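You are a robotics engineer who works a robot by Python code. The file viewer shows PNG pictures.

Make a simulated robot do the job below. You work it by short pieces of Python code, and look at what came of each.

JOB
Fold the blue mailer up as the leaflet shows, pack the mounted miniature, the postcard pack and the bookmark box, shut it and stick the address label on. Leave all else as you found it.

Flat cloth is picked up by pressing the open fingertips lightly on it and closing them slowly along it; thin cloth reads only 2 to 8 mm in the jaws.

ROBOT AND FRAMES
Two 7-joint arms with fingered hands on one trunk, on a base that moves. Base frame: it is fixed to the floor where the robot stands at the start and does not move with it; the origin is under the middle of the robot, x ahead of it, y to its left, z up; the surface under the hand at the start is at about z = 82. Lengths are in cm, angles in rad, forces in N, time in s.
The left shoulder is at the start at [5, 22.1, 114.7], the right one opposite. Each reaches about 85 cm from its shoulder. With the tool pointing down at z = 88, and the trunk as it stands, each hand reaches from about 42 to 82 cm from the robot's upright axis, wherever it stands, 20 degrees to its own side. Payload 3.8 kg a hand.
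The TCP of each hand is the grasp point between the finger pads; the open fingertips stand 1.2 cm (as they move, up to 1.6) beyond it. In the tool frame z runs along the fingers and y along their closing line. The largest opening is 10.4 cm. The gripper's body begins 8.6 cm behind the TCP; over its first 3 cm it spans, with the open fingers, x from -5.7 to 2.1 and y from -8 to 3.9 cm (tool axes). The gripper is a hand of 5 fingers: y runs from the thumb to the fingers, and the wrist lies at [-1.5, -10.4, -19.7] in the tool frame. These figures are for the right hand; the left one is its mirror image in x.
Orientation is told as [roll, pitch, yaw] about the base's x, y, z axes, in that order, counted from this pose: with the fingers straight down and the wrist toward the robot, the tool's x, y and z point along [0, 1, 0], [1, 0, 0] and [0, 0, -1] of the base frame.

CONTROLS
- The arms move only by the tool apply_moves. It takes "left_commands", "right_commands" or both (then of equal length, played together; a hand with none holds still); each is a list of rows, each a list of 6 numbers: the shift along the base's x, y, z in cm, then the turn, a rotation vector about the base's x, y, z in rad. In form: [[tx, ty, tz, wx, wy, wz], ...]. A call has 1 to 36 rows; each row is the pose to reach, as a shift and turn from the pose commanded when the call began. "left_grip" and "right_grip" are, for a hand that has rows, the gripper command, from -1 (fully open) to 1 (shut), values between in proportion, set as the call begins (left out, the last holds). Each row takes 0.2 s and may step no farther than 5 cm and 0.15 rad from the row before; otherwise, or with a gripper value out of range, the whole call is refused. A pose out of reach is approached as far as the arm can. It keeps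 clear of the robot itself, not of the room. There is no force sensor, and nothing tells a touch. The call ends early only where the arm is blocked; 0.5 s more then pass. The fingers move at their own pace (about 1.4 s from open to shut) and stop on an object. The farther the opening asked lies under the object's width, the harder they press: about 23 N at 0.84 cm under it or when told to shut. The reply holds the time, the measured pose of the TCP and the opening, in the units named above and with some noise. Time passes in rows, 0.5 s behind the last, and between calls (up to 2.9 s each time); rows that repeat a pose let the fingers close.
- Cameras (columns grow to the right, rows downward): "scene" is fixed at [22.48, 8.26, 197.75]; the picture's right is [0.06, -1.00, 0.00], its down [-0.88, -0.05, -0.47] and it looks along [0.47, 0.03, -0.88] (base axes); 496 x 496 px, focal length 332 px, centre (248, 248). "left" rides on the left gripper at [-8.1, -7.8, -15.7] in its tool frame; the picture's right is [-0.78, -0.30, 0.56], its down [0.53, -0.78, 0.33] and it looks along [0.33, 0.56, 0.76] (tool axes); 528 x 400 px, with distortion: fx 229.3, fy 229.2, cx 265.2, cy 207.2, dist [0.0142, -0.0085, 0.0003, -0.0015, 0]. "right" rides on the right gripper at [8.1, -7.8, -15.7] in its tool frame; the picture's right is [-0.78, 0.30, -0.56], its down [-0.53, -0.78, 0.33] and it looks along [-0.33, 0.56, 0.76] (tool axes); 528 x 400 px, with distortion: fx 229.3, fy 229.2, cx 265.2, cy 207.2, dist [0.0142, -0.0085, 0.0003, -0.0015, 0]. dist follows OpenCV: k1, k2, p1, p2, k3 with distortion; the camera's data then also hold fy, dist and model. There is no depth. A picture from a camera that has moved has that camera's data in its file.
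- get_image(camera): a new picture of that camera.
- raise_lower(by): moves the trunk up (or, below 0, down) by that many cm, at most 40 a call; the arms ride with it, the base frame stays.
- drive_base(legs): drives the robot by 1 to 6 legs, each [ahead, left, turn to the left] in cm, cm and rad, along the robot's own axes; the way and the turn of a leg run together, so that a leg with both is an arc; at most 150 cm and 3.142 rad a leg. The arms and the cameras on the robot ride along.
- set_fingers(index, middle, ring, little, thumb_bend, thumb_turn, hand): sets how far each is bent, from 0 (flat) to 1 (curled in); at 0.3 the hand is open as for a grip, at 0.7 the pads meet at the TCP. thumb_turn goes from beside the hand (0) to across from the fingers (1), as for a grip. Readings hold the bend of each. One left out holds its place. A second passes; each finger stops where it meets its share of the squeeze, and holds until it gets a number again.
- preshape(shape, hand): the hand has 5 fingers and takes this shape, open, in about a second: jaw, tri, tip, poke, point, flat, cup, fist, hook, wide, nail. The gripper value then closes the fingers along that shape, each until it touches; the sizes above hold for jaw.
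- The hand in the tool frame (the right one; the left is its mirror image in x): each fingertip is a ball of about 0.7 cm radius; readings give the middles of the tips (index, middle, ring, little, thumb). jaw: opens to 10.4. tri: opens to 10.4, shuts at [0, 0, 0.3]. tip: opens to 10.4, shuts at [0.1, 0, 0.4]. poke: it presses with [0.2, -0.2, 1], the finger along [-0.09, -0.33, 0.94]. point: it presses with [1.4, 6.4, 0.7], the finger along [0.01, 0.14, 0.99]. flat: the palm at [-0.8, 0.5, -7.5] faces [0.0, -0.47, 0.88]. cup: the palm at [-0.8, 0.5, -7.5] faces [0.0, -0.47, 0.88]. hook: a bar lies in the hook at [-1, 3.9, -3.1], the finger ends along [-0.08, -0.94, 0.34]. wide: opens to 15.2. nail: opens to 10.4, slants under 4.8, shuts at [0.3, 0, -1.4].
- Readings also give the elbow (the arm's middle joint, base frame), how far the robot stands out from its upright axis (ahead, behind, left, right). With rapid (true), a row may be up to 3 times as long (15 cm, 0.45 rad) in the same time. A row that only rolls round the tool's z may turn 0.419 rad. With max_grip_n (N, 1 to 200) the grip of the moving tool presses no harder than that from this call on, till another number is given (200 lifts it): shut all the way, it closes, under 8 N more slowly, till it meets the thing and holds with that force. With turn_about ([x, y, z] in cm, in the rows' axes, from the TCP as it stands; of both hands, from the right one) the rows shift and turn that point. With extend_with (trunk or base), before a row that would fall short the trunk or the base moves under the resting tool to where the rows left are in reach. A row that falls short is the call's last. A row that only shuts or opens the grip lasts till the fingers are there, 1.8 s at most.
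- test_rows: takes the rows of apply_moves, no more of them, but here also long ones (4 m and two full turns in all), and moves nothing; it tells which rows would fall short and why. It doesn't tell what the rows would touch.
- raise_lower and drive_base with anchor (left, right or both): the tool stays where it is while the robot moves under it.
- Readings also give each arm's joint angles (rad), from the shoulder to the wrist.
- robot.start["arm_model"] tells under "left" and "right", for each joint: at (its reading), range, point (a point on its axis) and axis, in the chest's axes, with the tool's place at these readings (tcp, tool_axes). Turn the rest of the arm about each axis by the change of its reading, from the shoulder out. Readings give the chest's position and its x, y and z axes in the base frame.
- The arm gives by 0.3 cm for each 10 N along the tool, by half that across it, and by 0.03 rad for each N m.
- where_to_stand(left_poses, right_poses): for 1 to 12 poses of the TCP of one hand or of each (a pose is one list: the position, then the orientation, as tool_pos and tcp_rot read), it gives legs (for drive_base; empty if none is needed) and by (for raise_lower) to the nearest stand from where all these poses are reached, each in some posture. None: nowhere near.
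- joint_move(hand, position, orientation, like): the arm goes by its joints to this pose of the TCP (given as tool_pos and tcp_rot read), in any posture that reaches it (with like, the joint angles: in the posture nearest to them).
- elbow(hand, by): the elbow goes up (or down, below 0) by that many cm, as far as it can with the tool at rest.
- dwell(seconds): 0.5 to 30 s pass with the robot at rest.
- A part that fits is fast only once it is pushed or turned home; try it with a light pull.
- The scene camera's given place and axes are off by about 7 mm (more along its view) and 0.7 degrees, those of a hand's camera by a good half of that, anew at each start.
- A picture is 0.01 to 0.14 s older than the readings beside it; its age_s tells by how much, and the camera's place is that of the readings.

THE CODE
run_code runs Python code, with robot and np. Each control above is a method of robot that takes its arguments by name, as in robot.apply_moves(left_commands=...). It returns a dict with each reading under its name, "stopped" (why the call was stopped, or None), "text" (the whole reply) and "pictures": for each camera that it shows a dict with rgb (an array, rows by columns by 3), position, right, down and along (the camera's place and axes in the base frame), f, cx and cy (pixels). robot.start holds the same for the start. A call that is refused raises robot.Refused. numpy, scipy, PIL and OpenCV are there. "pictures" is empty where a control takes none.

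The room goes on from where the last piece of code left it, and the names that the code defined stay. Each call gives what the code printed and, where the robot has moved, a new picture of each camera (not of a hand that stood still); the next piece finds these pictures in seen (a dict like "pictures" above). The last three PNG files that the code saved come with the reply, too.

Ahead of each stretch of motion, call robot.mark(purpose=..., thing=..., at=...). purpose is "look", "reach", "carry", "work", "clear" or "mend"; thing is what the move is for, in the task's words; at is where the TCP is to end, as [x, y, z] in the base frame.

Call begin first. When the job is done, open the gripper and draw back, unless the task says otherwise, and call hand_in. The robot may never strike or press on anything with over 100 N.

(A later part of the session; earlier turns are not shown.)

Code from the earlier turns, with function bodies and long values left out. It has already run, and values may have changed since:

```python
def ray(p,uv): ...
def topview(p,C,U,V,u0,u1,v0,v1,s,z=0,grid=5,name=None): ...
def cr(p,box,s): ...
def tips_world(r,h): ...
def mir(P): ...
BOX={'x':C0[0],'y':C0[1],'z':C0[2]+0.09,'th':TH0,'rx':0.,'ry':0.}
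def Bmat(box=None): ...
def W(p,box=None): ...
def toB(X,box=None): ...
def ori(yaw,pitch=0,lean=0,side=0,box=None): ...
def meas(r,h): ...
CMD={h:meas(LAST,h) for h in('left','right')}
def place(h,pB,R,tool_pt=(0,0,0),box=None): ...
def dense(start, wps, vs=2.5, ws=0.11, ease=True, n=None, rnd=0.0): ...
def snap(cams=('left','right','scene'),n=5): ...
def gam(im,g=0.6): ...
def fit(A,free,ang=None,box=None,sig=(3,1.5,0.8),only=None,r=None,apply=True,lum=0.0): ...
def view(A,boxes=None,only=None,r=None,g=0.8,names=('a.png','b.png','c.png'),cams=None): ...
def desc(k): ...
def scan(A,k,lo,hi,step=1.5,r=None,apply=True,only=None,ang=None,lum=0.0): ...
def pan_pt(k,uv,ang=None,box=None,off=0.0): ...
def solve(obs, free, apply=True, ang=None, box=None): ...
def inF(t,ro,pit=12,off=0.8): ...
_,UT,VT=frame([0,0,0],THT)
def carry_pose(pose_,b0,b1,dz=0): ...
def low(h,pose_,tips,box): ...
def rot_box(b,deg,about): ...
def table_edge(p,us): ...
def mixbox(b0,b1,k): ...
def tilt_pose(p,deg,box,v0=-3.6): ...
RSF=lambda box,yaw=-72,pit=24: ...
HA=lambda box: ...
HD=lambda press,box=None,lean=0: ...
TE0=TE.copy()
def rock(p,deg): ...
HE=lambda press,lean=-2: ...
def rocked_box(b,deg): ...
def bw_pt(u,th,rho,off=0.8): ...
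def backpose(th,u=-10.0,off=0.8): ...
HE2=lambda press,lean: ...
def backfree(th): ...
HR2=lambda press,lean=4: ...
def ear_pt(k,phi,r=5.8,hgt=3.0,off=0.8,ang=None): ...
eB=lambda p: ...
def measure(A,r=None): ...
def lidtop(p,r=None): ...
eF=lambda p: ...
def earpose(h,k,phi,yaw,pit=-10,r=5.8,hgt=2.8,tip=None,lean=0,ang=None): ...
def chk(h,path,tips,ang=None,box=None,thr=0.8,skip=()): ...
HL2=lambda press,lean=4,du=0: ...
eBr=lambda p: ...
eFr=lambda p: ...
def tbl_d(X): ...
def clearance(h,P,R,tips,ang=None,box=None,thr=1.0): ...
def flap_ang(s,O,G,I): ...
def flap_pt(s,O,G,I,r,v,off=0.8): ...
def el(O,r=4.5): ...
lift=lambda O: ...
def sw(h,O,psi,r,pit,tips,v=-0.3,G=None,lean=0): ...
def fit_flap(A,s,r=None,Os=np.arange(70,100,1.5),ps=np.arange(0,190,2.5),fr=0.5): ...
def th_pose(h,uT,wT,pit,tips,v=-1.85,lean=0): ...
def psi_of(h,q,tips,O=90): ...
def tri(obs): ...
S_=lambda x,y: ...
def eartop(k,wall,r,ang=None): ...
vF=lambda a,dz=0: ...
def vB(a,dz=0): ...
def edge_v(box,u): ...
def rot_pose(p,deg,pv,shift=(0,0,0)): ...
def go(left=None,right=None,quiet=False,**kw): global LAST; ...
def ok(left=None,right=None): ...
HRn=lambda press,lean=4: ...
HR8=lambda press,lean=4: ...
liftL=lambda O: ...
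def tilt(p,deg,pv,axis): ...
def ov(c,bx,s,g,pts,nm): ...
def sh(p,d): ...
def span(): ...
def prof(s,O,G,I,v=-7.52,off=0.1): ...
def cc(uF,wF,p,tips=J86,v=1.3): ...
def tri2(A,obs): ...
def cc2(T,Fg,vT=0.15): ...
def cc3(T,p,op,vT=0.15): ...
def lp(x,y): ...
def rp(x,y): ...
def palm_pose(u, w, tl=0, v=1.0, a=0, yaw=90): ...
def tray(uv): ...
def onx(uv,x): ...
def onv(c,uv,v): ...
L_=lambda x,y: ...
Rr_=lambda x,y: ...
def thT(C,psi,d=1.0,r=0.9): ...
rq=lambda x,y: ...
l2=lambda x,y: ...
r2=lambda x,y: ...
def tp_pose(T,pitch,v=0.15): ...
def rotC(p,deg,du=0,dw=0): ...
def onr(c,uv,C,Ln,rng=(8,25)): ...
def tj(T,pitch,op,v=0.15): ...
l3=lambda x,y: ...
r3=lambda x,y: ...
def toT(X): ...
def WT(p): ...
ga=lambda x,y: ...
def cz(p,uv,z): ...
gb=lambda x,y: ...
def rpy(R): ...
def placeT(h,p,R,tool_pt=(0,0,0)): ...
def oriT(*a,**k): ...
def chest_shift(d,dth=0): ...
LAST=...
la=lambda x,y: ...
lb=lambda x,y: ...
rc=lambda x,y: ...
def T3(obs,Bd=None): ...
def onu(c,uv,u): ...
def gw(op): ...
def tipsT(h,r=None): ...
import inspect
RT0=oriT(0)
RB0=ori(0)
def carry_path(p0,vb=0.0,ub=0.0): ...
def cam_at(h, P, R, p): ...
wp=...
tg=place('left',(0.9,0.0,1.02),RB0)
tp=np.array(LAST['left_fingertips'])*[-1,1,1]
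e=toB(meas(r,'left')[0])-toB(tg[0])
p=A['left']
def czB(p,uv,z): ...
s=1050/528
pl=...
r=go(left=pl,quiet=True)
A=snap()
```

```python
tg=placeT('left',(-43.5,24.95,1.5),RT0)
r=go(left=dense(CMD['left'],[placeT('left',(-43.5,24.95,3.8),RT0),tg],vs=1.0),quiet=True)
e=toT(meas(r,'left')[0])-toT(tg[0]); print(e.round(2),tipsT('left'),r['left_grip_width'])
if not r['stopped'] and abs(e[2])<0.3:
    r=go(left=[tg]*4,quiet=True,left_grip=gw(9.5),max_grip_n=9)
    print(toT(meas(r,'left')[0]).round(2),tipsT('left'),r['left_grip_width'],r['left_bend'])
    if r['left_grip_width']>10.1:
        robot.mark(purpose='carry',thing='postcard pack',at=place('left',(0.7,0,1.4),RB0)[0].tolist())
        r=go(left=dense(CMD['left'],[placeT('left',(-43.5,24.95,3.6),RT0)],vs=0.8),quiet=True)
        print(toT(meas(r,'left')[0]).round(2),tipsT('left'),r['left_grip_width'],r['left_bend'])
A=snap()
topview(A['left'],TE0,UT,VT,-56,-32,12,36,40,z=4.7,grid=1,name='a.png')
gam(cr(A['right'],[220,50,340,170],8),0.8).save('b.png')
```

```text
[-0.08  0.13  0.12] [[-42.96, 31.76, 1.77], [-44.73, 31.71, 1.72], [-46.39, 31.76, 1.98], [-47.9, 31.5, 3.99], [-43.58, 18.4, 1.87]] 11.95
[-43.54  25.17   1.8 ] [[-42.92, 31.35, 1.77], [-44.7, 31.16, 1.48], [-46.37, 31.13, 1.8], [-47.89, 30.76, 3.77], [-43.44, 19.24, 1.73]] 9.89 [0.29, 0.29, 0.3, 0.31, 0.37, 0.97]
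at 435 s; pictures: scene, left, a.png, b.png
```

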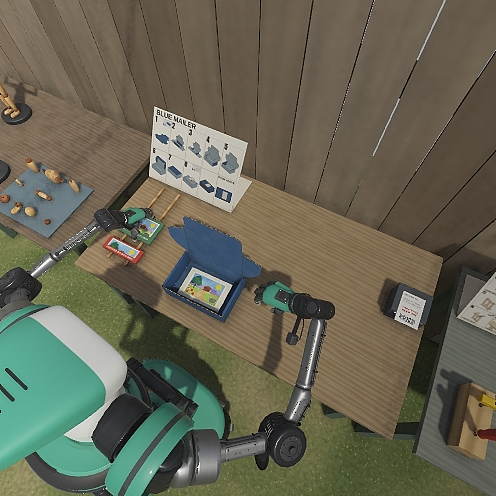

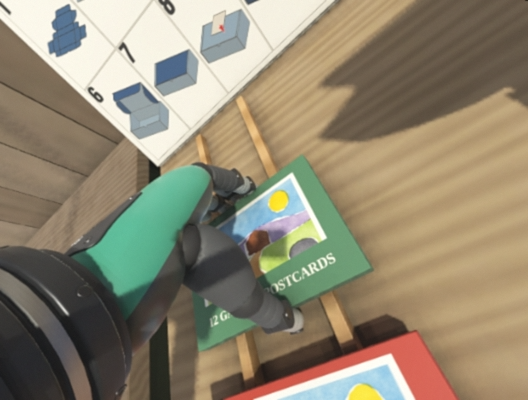

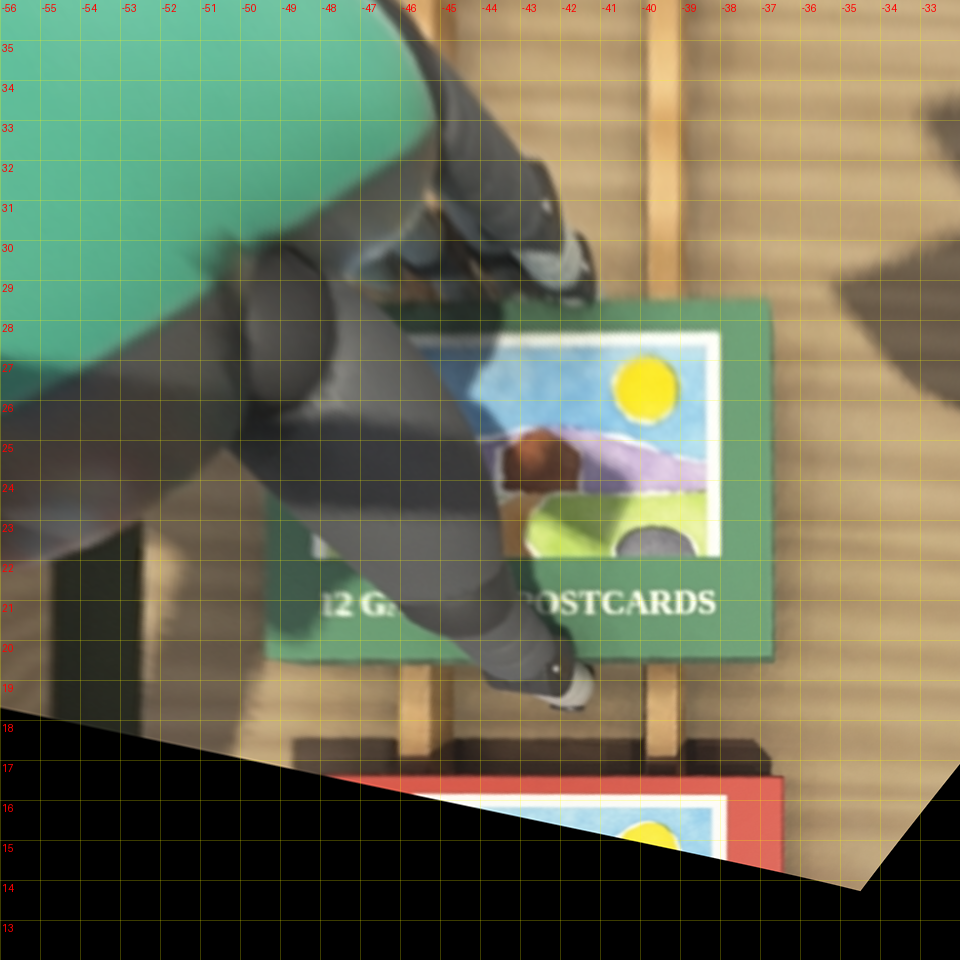

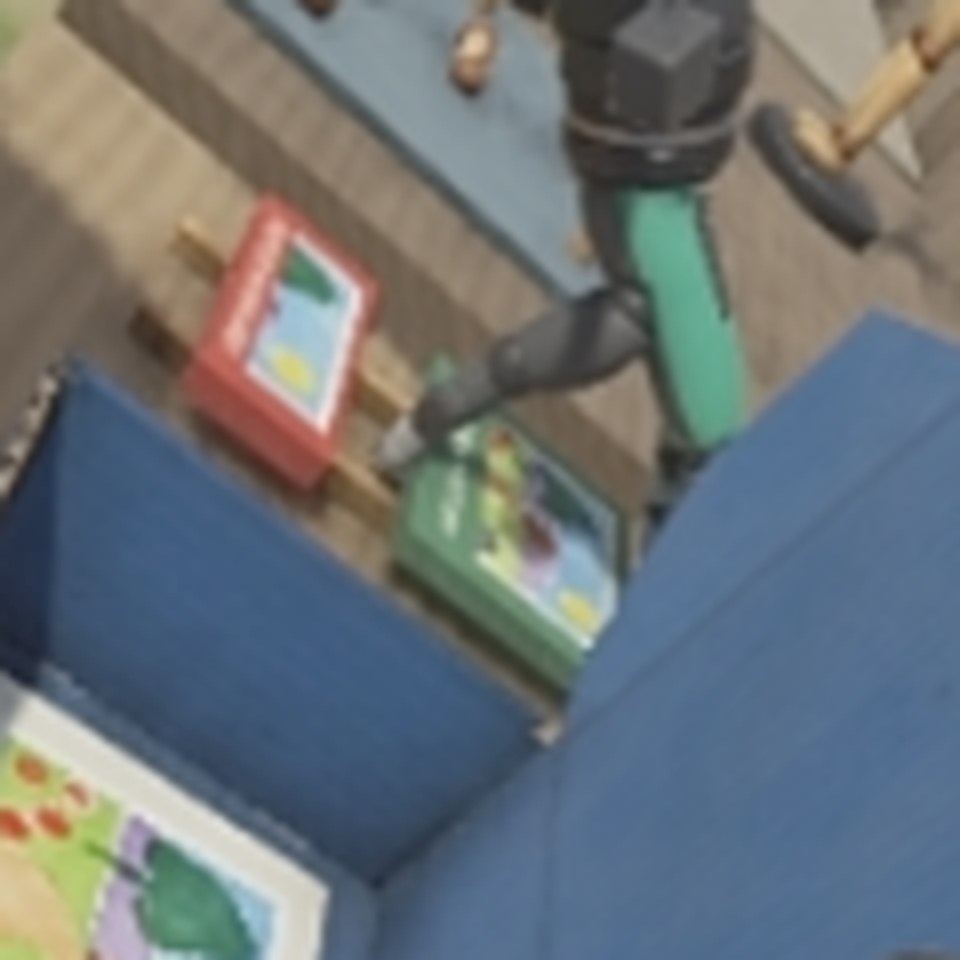

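```python
robot.mark(purpose='carry',thing='postcard pack',at=place('left',(0.7,0,1.4),RB0)[0].tolist())
r=go(left=dense(CMD['left'],[placeT('left',(-43.5,24.95,3.6),RT0)],vs=0.8),quiet=True)
print(toT(meas(r,'left')[0]).round(2),tipsT('left'),r['left_grip_width'],r['left_bend'])
A=snap()
topview(A['left'],TE0,UT,VT,-56,-32,12,36,40,z=4.5,grid=1,name='a.png')
gam(cr(A['right'],[220,50,340,170],8),0.8).save('b.png')
```

```text
[-43.43  25.04   3.65] [[-42.79, 31.11, 3.63], [-44.58, 31.02, 3.32], [-46.24, 31.0, 3.65], [-47.76, 30.63, 5.62], [-43.47, 19.08, 3.59]] 9.96 [0.29, 0.3, 0.3, 0.31, 0.35, 0.97]
at 436 s; pictures: scene, left, a.png, b.png
```

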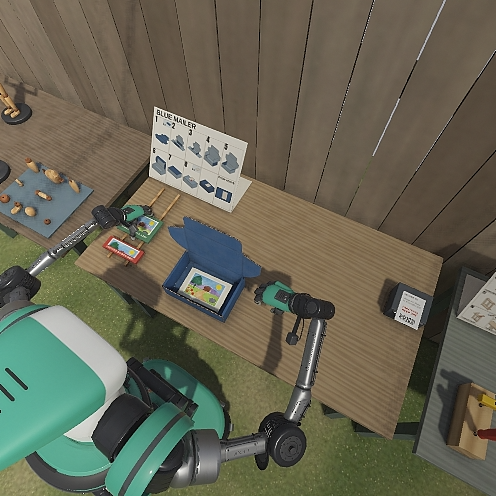

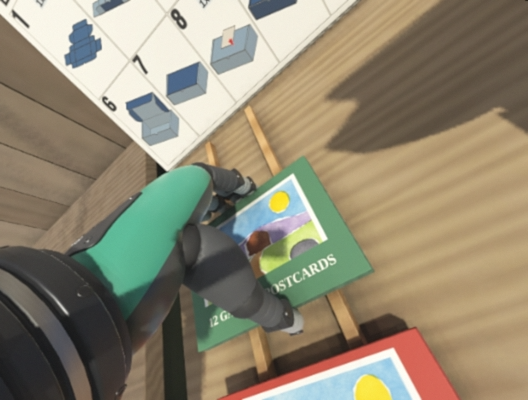

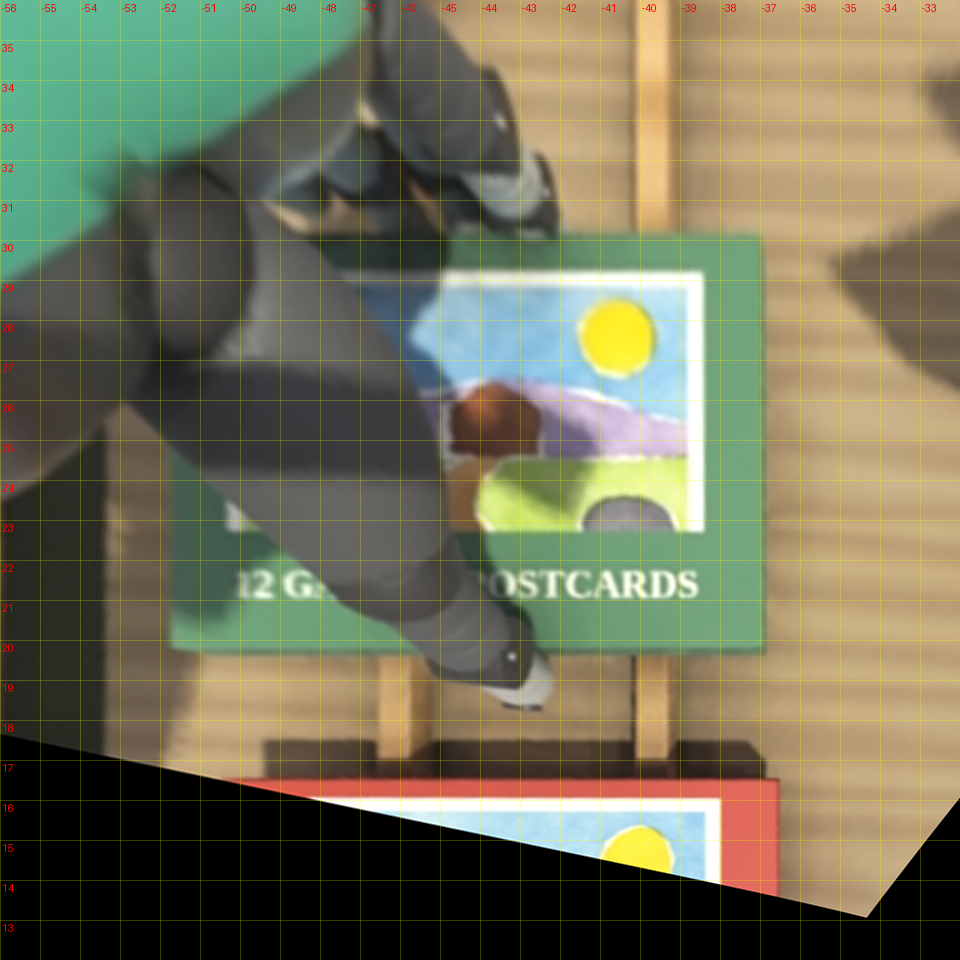

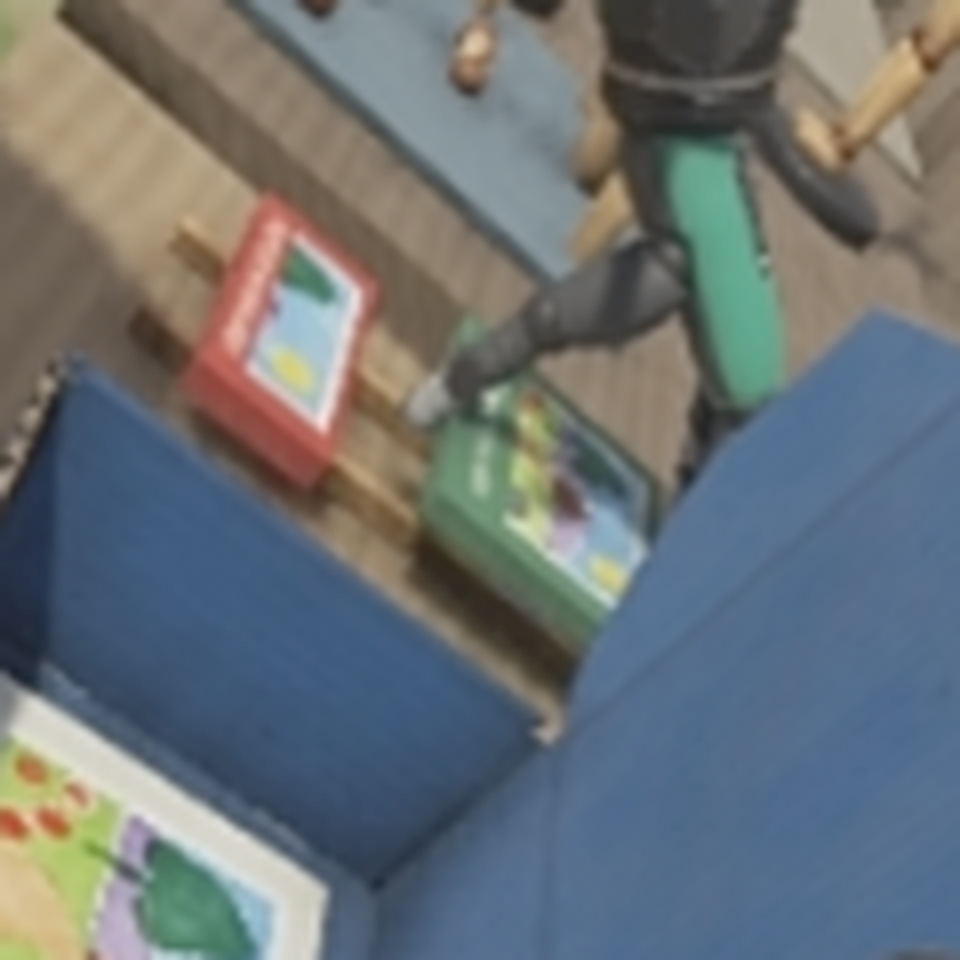

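```python
tg=place('left',(0.75,0.25,1.72),RB0)
wp=[placeT('left',(-43.0,23.8,6.0),RT0)+(2.5,), placeT('left',(-38.5,17.5,9.8),RT0)+(3,),placeT('left',(-30,14.2,11.0),RB0)+(3.5,),place('left',(-3,-0.4,10.8),RB0)+(3.5,),place('left',(0.2,0,9.8),RB0)+(2.2,),place('left',(0.75,0.2,8.0),RB0)+(2,),place('left',(0.75,0.25,3.2),RB0)+(2,),tg+(0.9,)]
pl=dense(CMD['left'],wp)
print(len(pl),ok(left=pl),chk('left',pl,np.array(LAST['left_fingertips']),thr=0.8))
r=go(left=pl,quiet=True)
e=toB(meas(r,'left')[0])-toB(tg[0]); print(e.round(2),r['left_grip_width'],toB(tips_world(r,'left')).round(2).tolist())
A=snap(); view(A,cams=('left','right'),r=r,names=('a.png','b.png'))
if not r['stopped'] and abs(e[2])<0.4:
    robot.mark(purpose='clear',thing='postcard pack',at=place('left',(0.75,0,10),RB0)[0].tolist())
    r=go(left=[tg]*2,left_grip=gw(11.4),quiet=True)
    print(r['left_grip_width'],toB(tips_world(r,'left')).round(2).tolist())
    A=snap(); view(A,cams=('left',),r=r,names=('c.png',))
```

```text
21 True {('B', 'middle'): (0.65, 20), ('L', 'middle'): (0.73, 18), ('B', 'index'): (0.75, 20), ('base', 'middle'): (0.61, 20), ('tbl', 'middle'): (0.79, 20)}
[ 0.17 -0.1   0.15] 10.1 [[1.55, 6.22, 1.87], [-0.29, 6.27, 1.72], [-1.81, 6.16, 1.89], [-3.43, 5.74, 3.84], [1.01, -5.76, 1.79]]
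11.7 [[1.4, 6.74, 1.98], [-0.25, 6.89, 1.83], [-1.92, 6.74, 2.15], [-3.42, 6.47, 4.06], [0.91, -6.28, 1.86]]
at 442 s; pictures: scene, left, a.png, b.png, c.png
```

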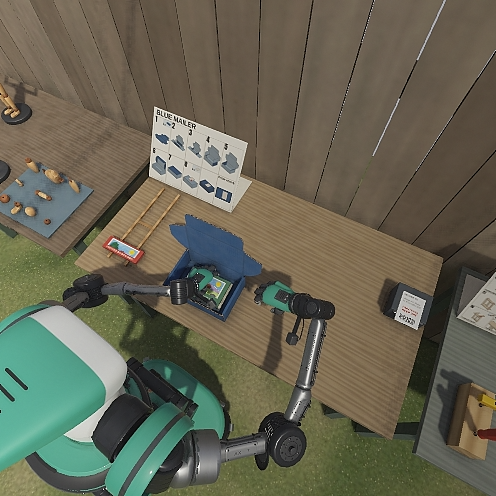

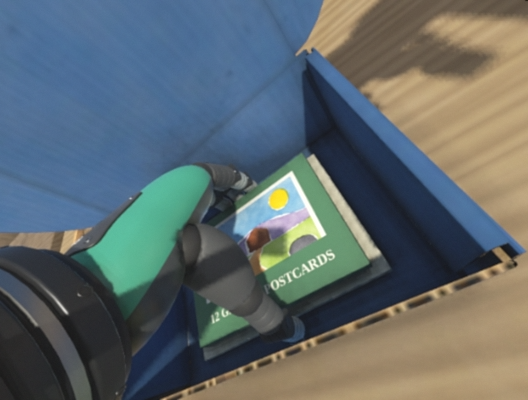

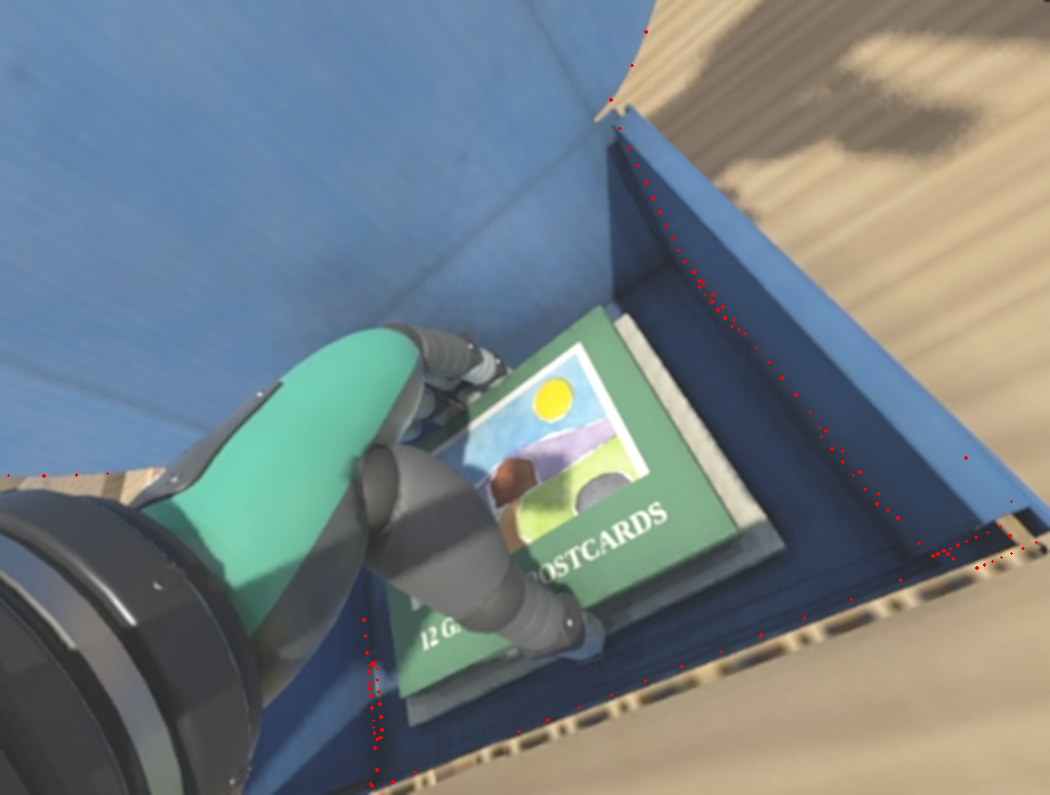

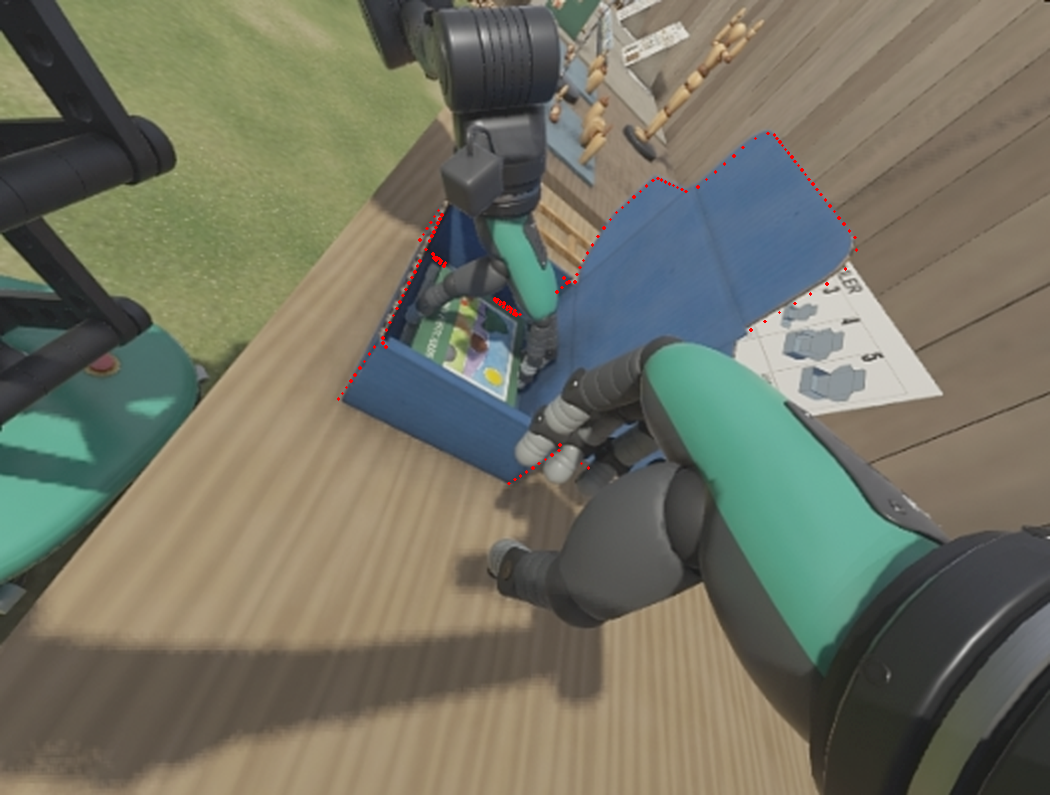

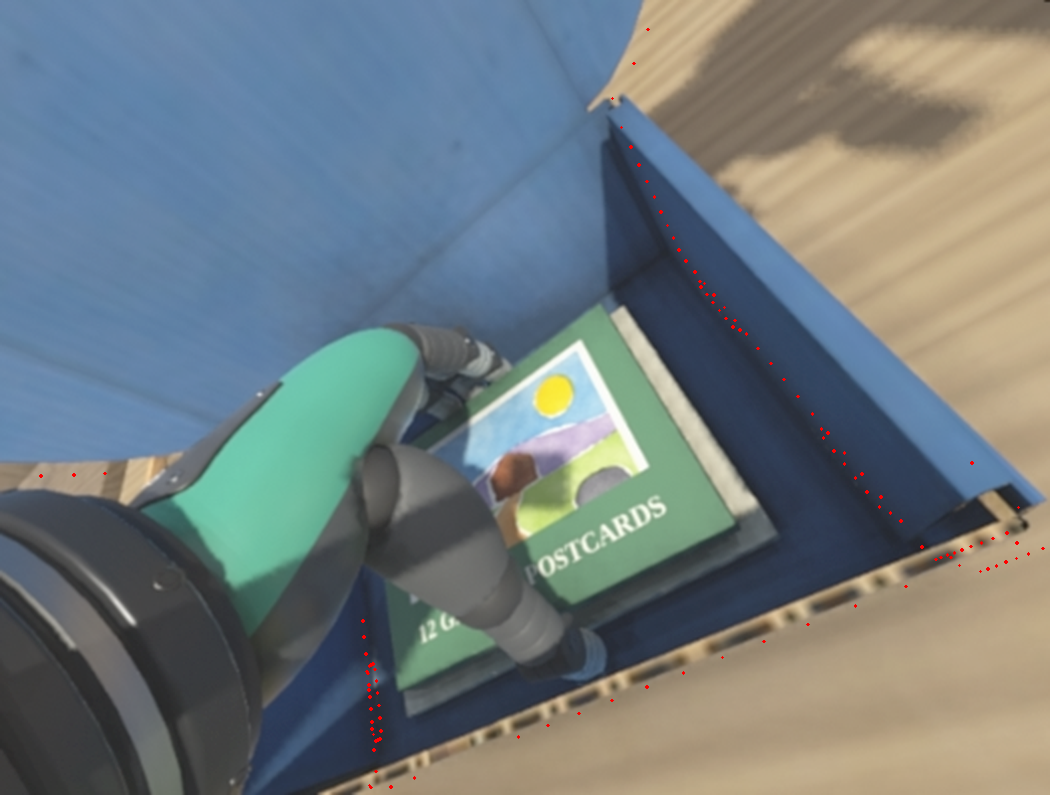

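```python
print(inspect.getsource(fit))
old=dict(BOX)
out=fit(A,['x','y','th','B','L'],apply=True)
print(out); print(toT(W([0,0,0])), np.degrees(BOX['th']-old['th']))
view(A,cams=('left','right','scene'),r=LAST)
print(toB(meas(LAST,'left')[0]), clearance('left',*meas(LAST,'left'),np.array(LAST['left_fingertips'])))
```

```text
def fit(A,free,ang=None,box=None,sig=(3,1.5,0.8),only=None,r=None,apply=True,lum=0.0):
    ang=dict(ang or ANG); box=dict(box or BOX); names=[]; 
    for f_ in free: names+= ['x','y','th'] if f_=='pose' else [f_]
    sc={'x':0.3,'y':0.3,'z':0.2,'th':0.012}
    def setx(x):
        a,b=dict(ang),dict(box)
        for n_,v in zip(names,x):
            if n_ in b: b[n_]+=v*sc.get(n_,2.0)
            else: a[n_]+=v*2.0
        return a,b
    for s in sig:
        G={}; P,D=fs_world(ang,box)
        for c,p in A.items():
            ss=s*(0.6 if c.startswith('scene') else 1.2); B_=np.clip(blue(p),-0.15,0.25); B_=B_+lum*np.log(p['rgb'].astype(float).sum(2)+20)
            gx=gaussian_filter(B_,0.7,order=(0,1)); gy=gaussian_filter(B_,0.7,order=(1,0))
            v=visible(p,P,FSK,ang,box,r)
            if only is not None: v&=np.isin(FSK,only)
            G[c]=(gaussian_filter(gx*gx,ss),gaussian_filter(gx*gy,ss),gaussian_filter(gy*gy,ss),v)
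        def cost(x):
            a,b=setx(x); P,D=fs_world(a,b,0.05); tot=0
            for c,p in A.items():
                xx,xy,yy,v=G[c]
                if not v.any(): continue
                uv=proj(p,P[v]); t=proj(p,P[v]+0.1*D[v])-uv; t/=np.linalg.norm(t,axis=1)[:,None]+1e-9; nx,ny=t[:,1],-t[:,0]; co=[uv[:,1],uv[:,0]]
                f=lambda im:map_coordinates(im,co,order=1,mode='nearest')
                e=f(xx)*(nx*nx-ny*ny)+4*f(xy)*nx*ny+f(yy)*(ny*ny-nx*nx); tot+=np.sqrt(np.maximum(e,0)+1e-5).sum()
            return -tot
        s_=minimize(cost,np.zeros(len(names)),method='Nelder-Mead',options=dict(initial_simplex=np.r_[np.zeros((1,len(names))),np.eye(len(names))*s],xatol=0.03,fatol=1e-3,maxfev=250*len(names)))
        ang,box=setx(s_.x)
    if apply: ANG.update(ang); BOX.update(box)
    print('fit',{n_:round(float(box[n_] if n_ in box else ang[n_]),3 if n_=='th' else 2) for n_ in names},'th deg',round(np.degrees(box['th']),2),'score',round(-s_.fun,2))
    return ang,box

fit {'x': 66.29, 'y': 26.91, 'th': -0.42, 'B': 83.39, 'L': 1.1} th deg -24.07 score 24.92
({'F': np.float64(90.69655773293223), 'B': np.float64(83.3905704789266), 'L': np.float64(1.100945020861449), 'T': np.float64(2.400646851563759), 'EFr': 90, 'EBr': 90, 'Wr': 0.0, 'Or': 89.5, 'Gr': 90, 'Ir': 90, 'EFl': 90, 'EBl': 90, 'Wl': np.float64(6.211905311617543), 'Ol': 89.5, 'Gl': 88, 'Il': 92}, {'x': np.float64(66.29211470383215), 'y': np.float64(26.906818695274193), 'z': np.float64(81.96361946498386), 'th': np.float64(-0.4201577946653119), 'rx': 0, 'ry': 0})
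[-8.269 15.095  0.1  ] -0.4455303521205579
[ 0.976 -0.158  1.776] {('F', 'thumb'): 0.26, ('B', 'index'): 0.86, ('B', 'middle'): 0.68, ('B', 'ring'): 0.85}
at 442 s; pictures: a.png, b.png, c.png
```

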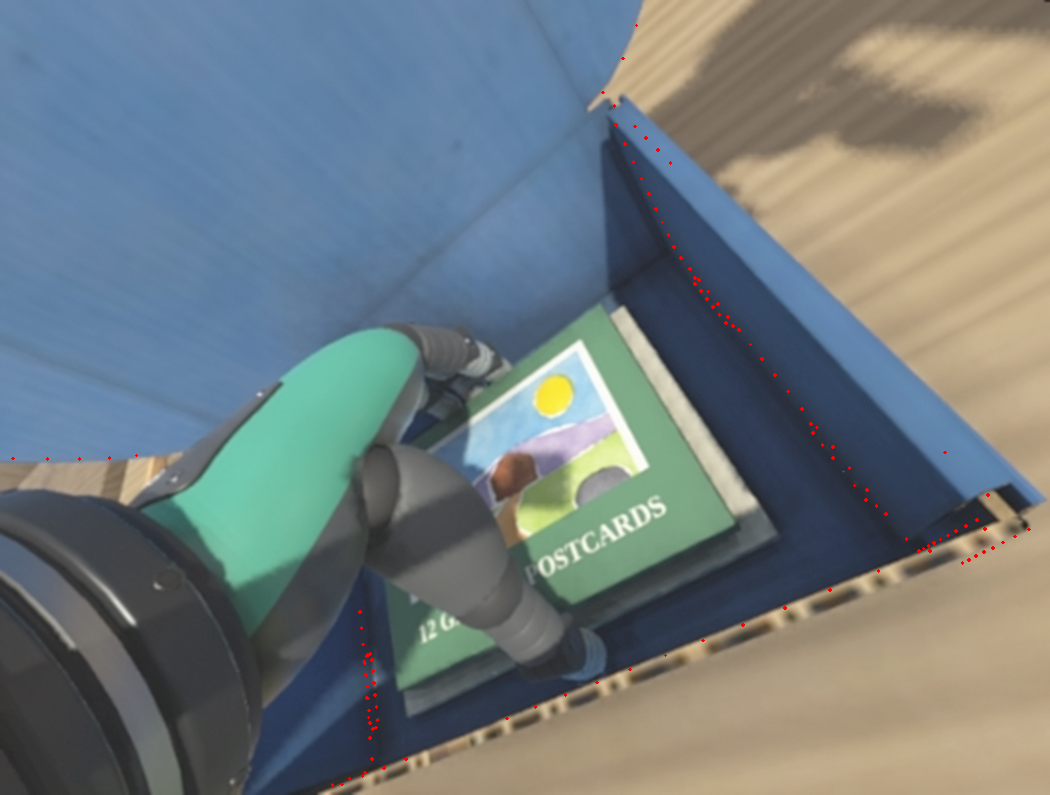

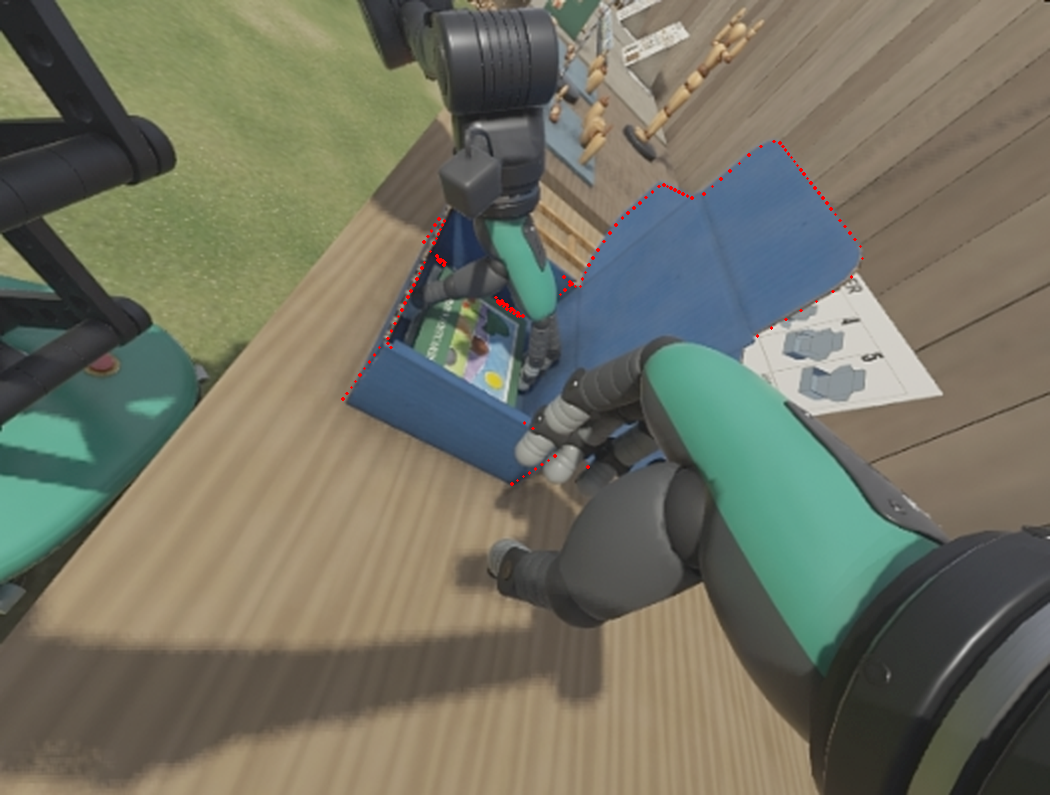

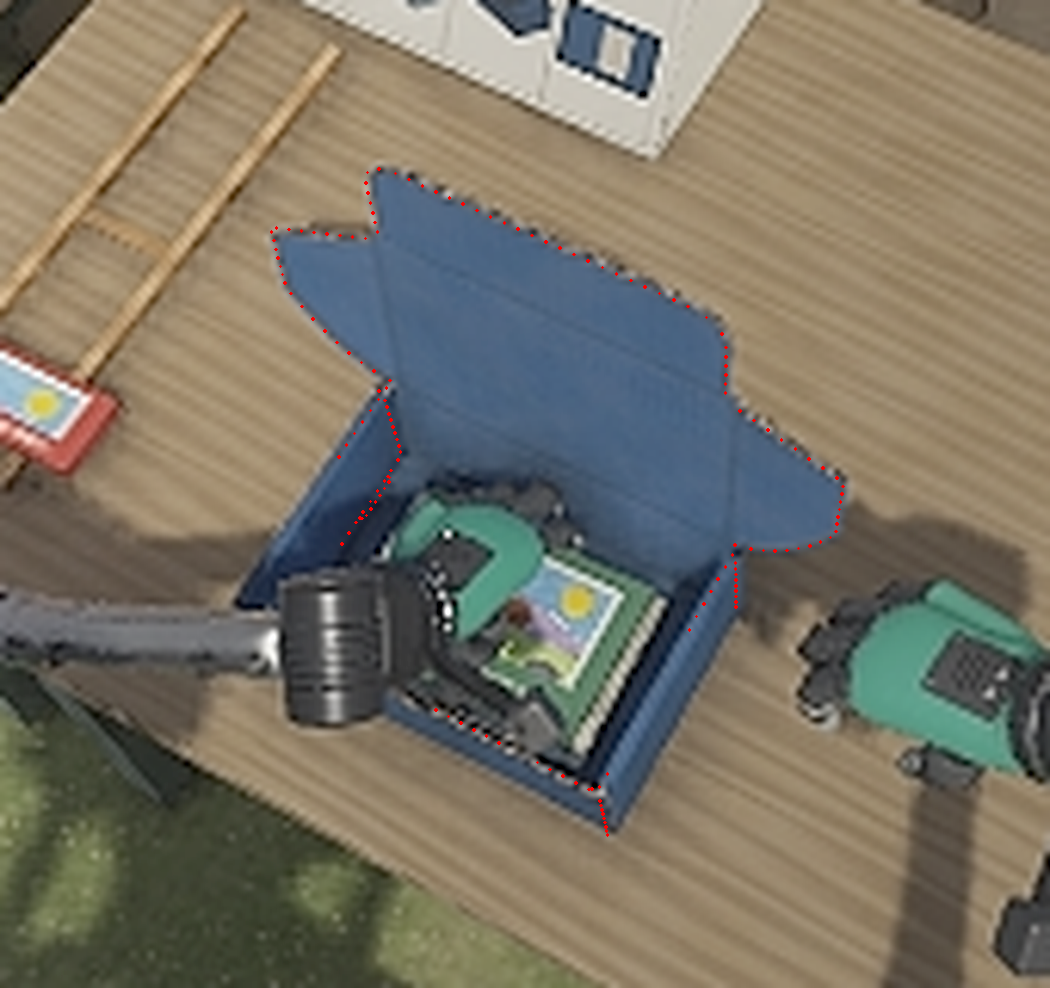

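```python
RB0=ori(0)
robot.mark(purpose='clear',thing='postcard pack',at=place('left',(0.9,-0.3,9.5),RB0)[0].tolist())
pl=dense(CMD['left'],[place('left',(0.95,-0.3,2.8),RB0)+(1.5,),place('left',(0.95,-0.3,8.8),RB0)+(2.5,),place('left',(-2,-0.8,10.3),RB0)+(3,),placeT('left',(-28,13.8,10.5),RB0)+(4,),placeT('left',(-38,13.7,8.5),RT0)+(3.5,),placeT('left',(-42.8,13.7,6.0),RT0)+(3,),placeT('left',(-43.5,13.7,4.9),RT0)+(1.5,)])
print(len(pl),ok(left=pl))
k=3
print([toB(p[0]).round(1).tolist() for p in pl[:5]])
r=go(left=pl[:k],quiet=True)
robot.mark(purpose='reach',thing='bookmark box',at=placeT('left',(-43.5,13.7,2.2),RT0)[0].tolist())
if not r['stopped']: r=go(left=pl[k:],quiet=True,left_grip=gw(7.6))
print(toT(meas(r,'left')[0]).round(2),tipsT('left'),r['left_grip_width'])
A=snap()
topview(A['left'],TE0,UT,VT,-56,-32,2,26,40,z=2.95,grid=1,name='a.png')
fit({c:A[c] for c in('right','scene')},['pose','B','L'],r=r)
view(A,cams=('right','scene'),r=r,names=('b.png','c.png'))
```

```text
16 True
[[0.9, -0.2, 2.4], [0.9, -0.3, 4.2], [0.9, -0.3, 6.6], [0.7, -0.3, 8.9], [-1.9, -0.8, 10.2]]
[-43.47  13.93   4.98] [[-42.89, 18.39, 4.6], [-44.55, 18.43, 4.61], [-46.16, 18.52, 4.97], [-47.75, 18.69, 6.39], [-43.45, 9.35, 4.66]] 7.76
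fit {'x': 66.28, 'y': 26.71, 'th': -0.418, 'B': 84.45, 'L': -0.13} th deg -23.95 score 26.23
at 446 s; pictures: scene, left, a.png, b.png, c.png
```

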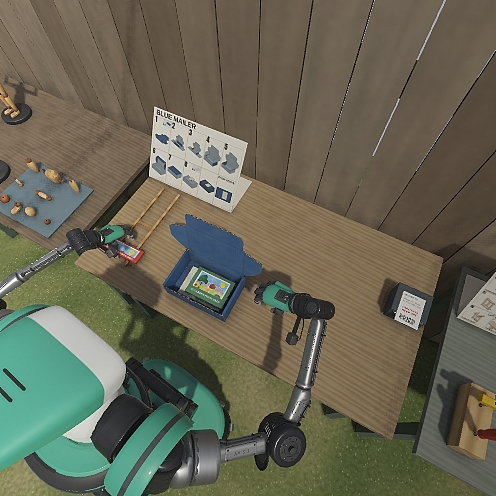

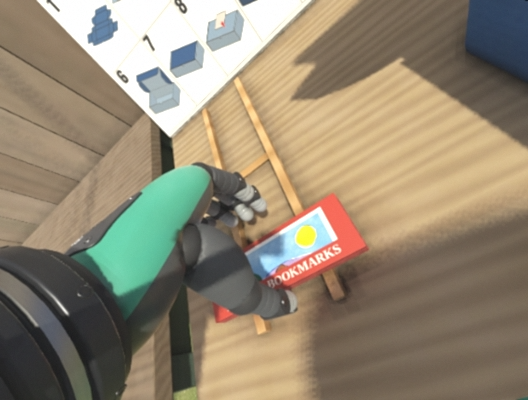

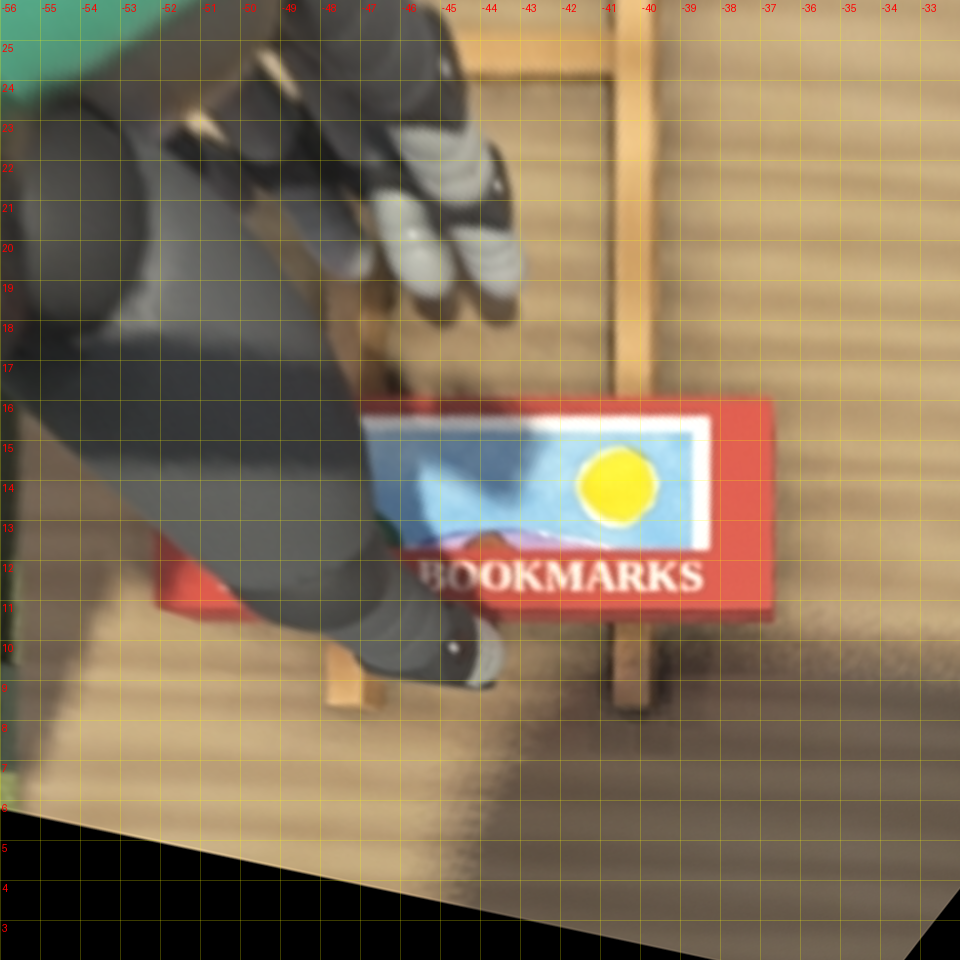

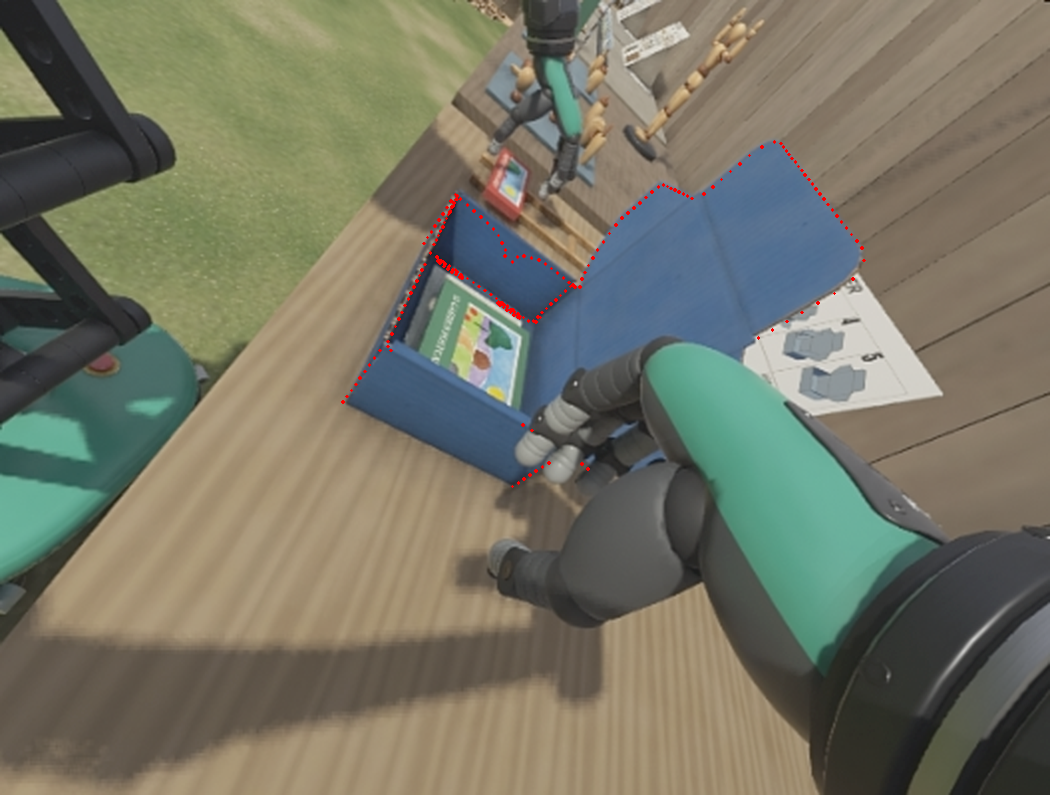

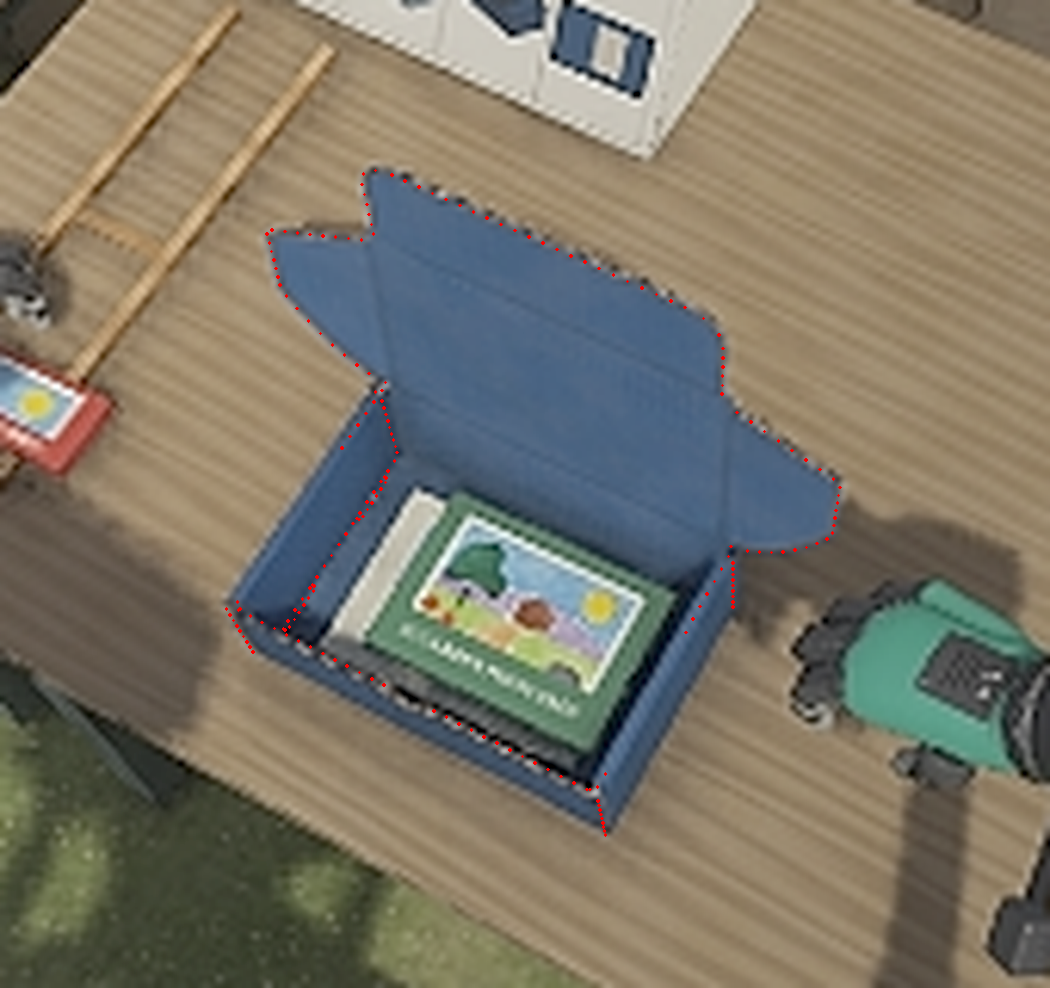

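```python
A=snap(n=10)
Bm=Bmat()
topview(A['scene'],W([0,0,0]),Bm[:,0],Bm[:,1],-14,14,-11,11,36,z=2.0,grid=2,name='a.png')
topview(A['right'],W([0,0,0]),Bm[:,0],Bm[:,1],-14,14,-11,11,36,z=2.0,grid=2,name='b.png')
```

```text
at 446 s; pictures: a.png, b.png
```

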